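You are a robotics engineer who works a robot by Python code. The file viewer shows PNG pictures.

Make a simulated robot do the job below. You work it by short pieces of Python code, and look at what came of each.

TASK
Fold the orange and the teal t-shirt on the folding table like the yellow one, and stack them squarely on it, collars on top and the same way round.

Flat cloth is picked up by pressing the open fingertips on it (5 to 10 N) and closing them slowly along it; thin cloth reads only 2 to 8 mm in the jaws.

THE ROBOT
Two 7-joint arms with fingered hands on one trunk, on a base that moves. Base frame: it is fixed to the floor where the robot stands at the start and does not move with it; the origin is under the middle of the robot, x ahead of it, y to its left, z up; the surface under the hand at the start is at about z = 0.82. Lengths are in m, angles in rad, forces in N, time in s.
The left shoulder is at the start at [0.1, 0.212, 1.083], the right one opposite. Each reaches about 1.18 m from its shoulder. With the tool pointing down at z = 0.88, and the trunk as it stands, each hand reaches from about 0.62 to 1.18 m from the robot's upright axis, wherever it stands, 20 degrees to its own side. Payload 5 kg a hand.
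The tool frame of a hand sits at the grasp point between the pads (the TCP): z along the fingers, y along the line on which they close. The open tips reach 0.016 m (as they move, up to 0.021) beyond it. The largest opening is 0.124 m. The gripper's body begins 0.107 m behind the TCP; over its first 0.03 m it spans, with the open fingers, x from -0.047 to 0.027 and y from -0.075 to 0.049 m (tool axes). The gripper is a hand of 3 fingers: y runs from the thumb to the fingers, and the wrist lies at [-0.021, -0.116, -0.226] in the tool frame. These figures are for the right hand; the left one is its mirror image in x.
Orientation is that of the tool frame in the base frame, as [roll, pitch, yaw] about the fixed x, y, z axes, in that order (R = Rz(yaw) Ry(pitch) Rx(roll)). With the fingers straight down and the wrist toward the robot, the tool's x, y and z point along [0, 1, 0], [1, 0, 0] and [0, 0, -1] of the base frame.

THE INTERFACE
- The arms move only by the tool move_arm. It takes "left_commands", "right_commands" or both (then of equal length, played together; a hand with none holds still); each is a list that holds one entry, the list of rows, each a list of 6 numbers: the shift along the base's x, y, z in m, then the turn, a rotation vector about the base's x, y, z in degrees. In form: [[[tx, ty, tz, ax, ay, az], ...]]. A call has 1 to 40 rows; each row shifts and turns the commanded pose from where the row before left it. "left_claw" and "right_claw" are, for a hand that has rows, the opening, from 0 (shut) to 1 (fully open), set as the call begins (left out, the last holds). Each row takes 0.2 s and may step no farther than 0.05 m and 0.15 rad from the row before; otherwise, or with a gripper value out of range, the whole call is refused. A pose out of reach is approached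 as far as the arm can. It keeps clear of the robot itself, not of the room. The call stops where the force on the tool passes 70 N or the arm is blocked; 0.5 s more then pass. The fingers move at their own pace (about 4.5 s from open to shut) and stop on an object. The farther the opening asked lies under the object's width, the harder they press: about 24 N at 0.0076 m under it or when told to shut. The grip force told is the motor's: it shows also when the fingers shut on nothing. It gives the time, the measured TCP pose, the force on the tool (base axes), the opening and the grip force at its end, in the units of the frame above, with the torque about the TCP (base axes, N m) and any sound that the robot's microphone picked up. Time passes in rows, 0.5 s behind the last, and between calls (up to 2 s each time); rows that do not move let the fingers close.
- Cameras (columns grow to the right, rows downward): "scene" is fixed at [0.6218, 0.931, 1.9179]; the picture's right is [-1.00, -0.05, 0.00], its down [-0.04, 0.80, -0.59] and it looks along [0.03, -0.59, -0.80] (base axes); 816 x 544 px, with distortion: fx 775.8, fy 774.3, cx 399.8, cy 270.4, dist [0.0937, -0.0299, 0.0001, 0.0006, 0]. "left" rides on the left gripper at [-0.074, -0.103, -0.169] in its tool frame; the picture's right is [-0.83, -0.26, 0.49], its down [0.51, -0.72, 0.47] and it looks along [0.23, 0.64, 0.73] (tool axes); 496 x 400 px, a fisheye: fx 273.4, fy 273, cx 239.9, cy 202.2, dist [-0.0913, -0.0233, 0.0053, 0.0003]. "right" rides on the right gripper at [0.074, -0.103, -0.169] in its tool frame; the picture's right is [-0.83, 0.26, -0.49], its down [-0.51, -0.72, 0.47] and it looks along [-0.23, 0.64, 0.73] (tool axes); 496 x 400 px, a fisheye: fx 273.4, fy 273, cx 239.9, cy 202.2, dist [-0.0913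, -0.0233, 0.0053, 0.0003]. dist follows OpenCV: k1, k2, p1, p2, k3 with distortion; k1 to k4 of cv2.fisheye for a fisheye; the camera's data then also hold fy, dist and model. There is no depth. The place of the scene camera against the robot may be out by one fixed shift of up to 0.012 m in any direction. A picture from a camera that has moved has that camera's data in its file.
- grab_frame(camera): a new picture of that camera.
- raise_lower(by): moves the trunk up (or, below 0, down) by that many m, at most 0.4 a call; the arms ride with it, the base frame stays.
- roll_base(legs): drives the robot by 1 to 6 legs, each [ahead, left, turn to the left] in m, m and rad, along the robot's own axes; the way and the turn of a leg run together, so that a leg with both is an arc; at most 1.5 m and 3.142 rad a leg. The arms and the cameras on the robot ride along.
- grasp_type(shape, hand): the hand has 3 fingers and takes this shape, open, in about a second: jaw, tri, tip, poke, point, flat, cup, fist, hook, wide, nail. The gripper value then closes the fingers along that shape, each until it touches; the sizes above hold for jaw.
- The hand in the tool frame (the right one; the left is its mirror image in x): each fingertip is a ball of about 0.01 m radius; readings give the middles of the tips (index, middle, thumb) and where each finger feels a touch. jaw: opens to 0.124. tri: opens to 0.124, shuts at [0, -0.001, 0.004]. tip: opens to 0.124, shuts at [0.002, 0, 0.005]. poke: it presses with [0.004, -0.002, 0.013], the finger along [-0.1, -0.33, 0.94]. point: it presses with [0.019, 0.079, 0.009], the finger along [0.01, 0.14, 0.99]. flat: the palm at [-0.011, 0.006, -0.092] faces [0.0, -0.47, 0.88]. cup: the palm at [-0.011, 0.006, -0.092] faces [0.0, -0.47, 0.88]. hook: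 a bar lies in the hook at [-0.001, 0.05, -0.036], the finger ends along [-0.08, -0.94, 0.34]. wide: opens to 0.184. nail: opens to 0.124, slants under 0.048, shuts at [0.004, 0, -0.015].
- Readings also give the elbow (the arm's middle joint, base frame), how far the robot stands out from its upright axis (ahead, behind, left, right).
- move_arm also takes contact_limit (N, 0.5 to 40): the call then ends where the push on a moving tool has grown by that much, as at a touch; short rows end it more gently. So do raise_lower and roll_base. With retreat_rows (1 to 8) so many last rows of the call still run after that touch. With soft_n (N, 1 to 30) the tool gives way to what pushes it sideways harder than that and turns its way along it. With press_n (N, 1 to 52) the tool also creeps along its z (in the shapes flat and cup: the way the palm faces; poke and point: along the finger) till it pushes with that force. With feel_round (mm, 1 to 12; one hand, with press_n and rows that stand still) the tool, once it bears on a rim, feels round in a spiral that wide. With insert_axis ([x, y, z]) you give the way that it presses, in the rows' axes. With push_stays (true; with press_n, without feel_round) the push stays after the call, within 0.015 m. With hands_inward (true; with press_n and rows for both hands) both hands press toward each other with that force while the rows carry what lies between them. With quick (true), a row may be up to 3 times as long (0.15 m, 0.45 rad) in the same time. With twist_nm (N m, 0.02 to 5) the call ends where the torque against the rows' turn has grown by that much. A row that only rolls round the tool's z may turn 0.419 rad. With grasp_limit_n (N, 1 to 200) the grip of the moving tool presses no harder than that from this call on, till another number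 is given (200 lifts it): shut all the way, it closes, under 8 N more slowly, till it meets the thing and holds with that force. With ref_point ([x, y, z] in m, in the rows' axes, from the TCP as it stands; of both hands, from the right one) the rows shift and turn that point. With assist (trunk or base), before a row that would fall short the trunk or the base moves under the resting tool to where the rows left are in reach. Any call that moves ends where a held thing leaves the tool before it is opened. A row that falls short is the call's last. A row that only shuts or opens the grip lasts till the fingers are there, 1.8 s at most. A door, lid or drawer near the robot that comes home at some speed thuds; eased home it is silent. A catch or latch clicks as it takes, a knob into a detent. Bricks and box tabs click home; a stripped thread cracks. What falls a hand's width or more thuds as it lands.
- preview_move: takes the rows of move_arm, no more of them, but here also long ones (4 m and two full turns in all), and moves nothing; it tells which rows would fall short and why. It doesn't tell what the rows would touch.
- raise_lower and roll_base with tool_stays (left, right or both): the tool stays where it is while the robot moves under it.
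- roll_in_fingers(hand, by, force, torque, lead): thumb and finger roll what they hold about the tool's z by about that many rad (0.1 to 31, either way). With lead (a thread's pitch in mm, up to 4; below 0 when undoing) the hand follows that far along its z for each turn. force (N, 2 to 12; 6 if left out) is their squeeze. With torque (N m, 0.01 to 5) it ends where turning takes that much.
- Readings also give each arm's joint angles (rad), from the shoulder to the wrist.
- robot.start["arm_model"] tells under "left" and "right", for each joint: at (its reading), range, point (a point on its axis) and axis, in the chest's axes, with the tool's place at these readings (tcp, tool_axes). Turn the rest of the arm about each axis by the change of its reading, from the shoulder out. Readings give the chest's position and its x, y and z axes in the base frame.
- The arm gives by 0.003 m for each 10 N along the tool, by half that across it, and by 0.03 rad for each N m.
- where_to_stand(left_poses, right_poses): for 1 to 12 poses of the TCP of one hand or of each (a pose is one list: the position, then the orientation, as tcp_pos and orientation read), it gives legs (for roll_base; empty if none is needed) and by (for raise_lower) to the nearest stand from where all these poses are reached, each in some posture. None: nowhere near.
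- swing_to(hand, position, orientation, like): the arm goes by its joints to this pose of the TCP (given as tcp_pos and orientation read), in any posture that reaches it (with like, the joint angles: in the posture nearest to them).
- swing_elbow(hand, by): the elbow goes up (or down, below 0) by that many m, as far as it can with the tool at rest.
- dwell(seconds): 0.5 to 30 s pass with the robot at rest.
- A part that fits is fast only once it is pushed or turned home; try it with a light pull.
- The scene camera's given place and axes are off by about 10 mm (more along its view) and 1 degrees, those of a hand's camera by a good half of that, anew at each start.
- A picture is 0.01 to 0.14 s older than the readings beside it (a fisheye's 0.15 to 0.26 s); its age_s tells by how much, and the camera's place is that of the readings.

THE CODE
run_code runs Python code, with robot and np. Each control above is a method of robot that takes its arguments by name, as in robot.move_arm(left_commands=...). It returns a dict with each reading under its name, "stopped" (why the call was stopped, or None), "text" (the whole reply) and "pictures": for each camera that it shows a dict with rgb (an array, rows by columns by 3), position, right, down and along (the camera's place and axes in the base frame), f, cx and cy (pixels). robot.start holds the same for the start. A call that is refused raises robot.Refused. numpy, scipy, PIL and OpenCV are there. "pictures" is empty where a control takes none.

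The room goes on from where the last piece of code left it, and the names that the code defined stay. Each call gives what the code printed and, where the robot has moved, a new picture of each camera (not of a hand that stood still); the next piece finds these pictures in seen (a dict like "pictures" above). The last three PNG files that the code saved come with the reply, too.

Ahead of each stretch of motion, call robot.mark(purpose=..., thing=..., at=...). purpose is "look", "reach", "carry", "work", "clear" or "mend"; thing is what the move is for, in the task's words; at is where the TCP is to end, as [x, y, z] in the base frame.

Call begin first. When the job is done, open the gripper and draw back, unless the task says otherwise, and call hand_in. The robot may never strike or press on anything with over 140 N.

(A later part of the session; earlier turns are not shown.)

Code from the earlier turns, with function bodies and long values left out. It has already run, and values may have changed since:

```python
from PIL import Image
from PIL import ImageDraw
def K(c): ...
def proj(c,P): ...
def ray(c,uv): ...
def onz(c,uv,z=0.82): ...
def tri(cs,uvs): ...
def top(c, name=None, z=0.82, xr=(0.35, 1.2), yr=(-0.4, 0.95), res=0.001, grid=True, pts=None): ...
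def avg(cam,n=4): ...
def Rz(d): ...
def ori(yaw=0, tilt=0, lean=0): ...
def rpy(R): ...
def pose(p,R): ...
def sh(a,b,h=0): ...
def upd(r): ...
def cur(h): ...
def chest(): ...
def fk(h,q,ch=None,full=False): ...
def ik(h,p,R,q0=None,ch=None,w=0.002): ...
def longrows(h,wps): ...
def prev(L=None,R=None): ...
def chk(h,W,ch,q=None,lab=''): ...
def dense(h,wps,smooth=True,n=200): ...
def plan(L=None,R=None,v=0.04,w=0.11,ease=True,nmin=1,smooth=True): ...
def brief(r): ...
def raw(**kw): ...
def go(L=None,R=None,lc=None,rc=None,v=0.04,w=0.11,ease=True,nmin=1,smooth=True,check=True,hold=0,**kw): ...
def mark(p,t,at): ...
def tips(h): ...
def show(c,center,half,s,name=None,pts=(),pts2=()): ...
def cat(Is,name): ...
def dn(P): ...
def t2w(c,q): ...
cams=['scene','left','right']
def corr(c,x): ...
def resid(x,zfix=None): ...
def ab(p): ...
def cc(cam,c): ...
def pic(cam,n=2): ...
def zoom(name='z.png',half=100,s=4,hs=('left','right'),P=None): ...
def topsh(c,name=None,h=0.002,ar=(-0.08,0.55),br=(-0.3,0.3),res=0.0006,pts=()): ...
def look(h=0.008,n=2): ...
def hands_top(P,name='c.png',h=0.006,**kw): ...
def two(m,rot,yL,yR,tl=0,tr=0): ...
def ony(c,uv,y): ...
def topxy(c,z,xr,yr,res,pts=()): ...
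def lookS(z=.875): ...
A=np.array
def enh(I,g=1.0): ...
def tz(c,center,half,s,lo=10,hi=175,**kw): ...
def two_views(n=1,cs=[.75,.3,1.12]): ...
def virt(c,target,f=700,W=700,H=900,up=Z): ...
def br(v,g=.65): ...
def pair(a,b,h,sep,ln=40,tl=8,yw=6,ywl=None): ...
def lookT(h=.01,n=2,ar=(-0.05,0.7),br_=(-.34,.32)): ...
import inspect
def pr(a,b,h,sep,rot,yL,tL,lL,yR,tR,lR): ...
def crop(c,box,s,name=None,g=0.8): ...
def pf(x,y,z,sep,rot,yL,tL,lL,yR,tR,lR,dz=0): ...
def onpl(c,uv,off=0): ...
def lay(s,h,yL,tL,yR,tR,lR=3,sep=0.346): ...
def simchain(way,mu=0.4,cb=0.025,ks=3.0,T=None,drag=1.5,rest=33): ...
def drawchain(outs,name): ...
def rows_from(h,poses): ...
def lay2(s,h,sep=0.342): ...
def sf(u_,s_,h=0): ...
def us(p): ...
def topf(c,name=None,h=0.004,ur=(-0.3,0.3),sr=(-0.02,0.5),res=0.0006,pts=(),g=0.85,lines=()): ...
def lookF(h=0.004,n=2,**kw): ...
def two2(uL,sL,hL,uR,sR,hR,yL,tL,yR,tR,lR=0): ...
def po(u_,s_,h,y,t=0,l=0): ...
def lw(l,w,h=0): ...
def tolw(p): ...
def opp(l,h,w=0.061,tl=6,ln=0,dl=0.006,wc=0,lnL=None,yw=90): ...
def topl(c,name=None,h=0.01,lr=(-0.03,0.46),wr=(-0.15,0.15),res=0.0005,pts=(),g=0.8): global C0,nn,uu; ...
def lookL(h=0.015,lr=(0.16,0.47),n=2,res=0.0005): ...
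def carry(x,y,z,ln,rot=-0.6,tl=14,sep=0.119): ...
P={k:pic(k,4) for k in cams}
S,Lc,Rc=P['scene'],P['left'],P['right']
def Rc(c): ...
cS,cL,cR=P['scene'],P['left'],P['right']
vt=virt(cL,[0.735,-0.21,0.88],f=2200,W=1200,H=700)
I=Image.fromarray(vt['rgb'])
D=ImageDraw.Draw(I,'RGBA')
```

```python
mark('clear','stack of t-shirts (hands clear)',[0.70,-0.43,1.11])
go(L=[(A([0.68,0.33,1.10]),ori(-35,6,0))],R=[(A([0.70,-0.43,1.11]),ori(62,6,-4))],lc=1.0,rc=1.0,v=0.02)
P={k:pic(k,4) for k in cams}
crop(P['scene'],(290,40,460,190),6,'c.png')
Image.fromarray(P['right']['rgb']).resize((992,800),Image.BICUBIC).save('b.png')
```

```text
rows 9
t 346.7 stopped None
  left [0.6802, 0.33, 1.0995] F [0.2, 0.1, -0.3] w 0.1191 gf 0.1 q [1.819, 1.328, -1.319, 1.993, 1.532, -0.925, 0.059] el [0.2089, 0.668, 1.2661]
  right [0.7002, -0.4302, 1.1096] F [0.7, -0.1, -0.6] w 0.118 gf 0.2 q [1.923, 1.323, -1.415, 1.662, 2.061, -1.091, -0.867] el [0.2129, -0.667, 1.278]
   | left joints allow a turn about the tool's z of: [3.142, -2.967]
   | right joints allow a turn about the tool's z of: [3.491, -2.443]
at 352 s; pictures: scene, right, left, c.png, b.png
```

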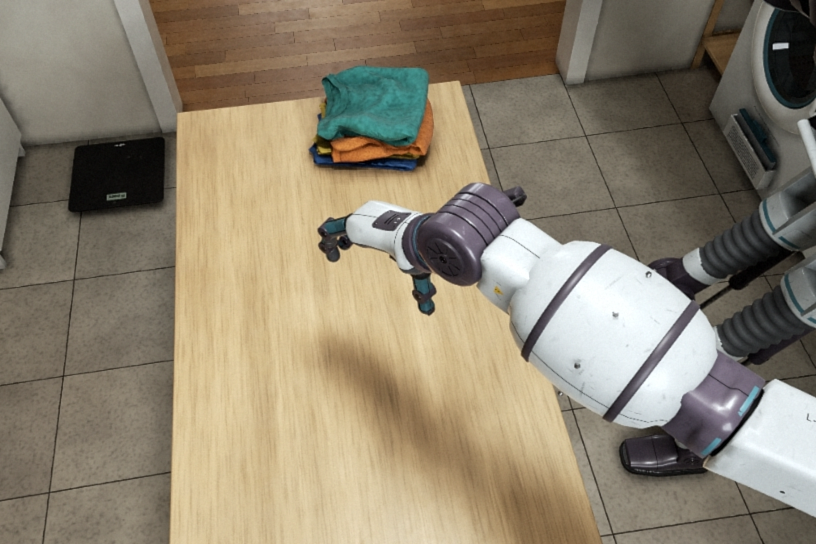

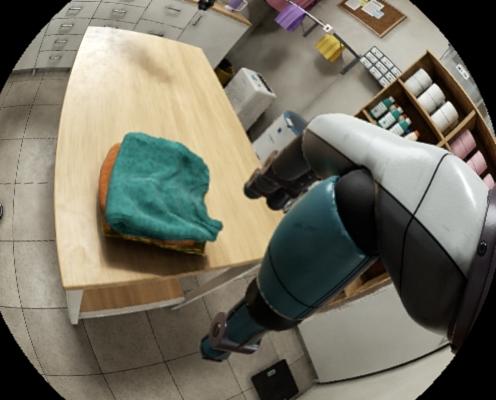

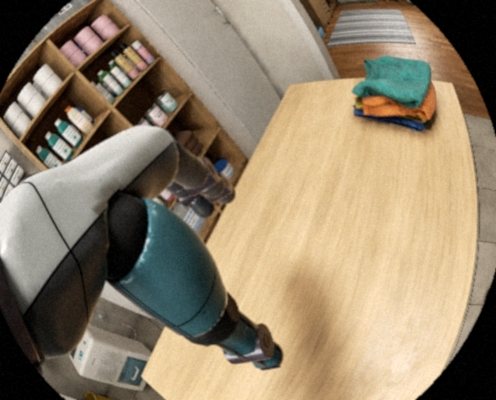

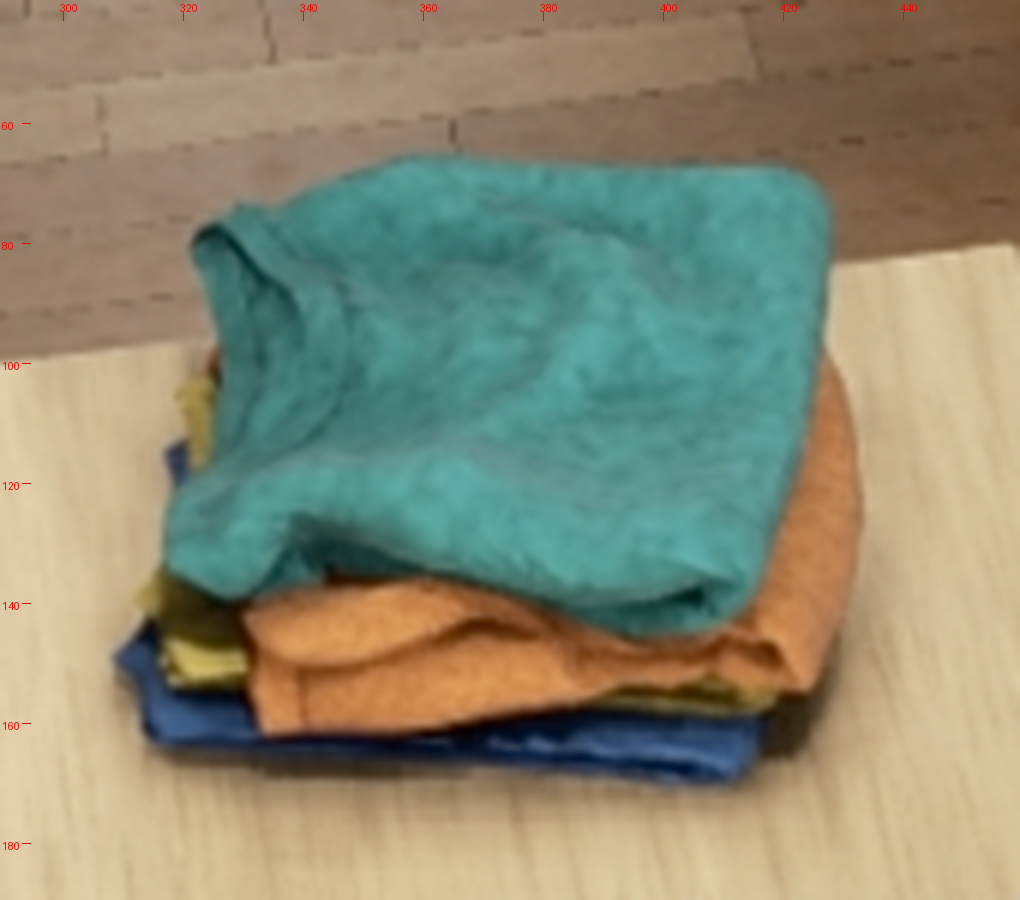

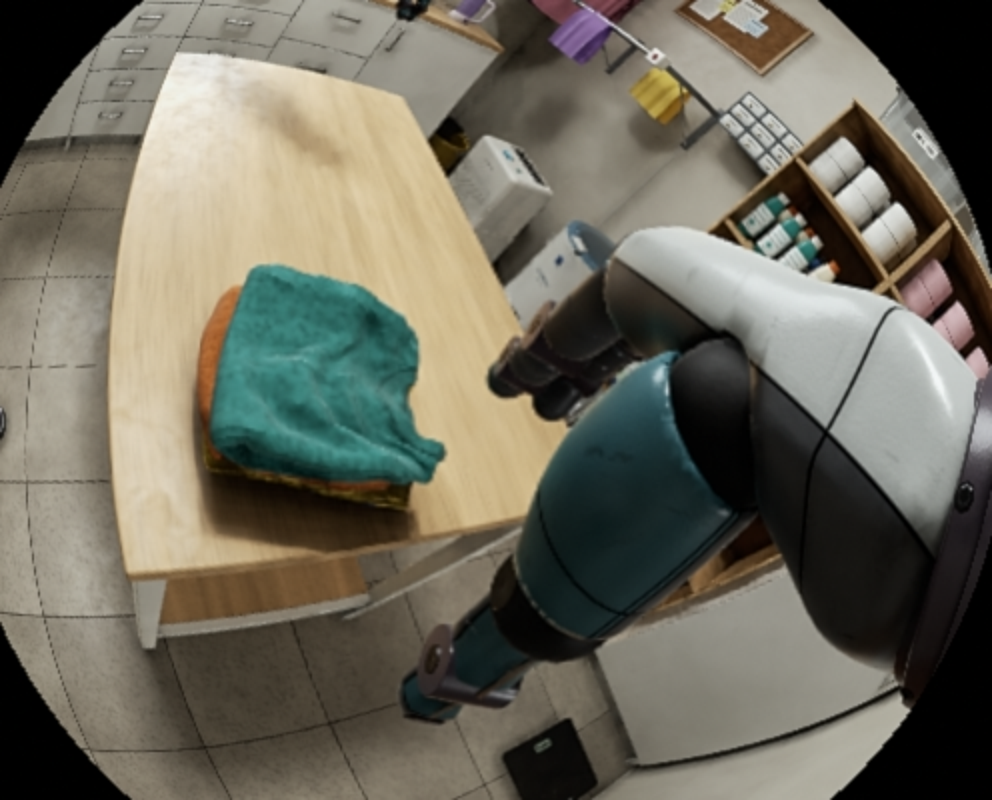

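Request:
hand_in()

```text
Handed in.
```

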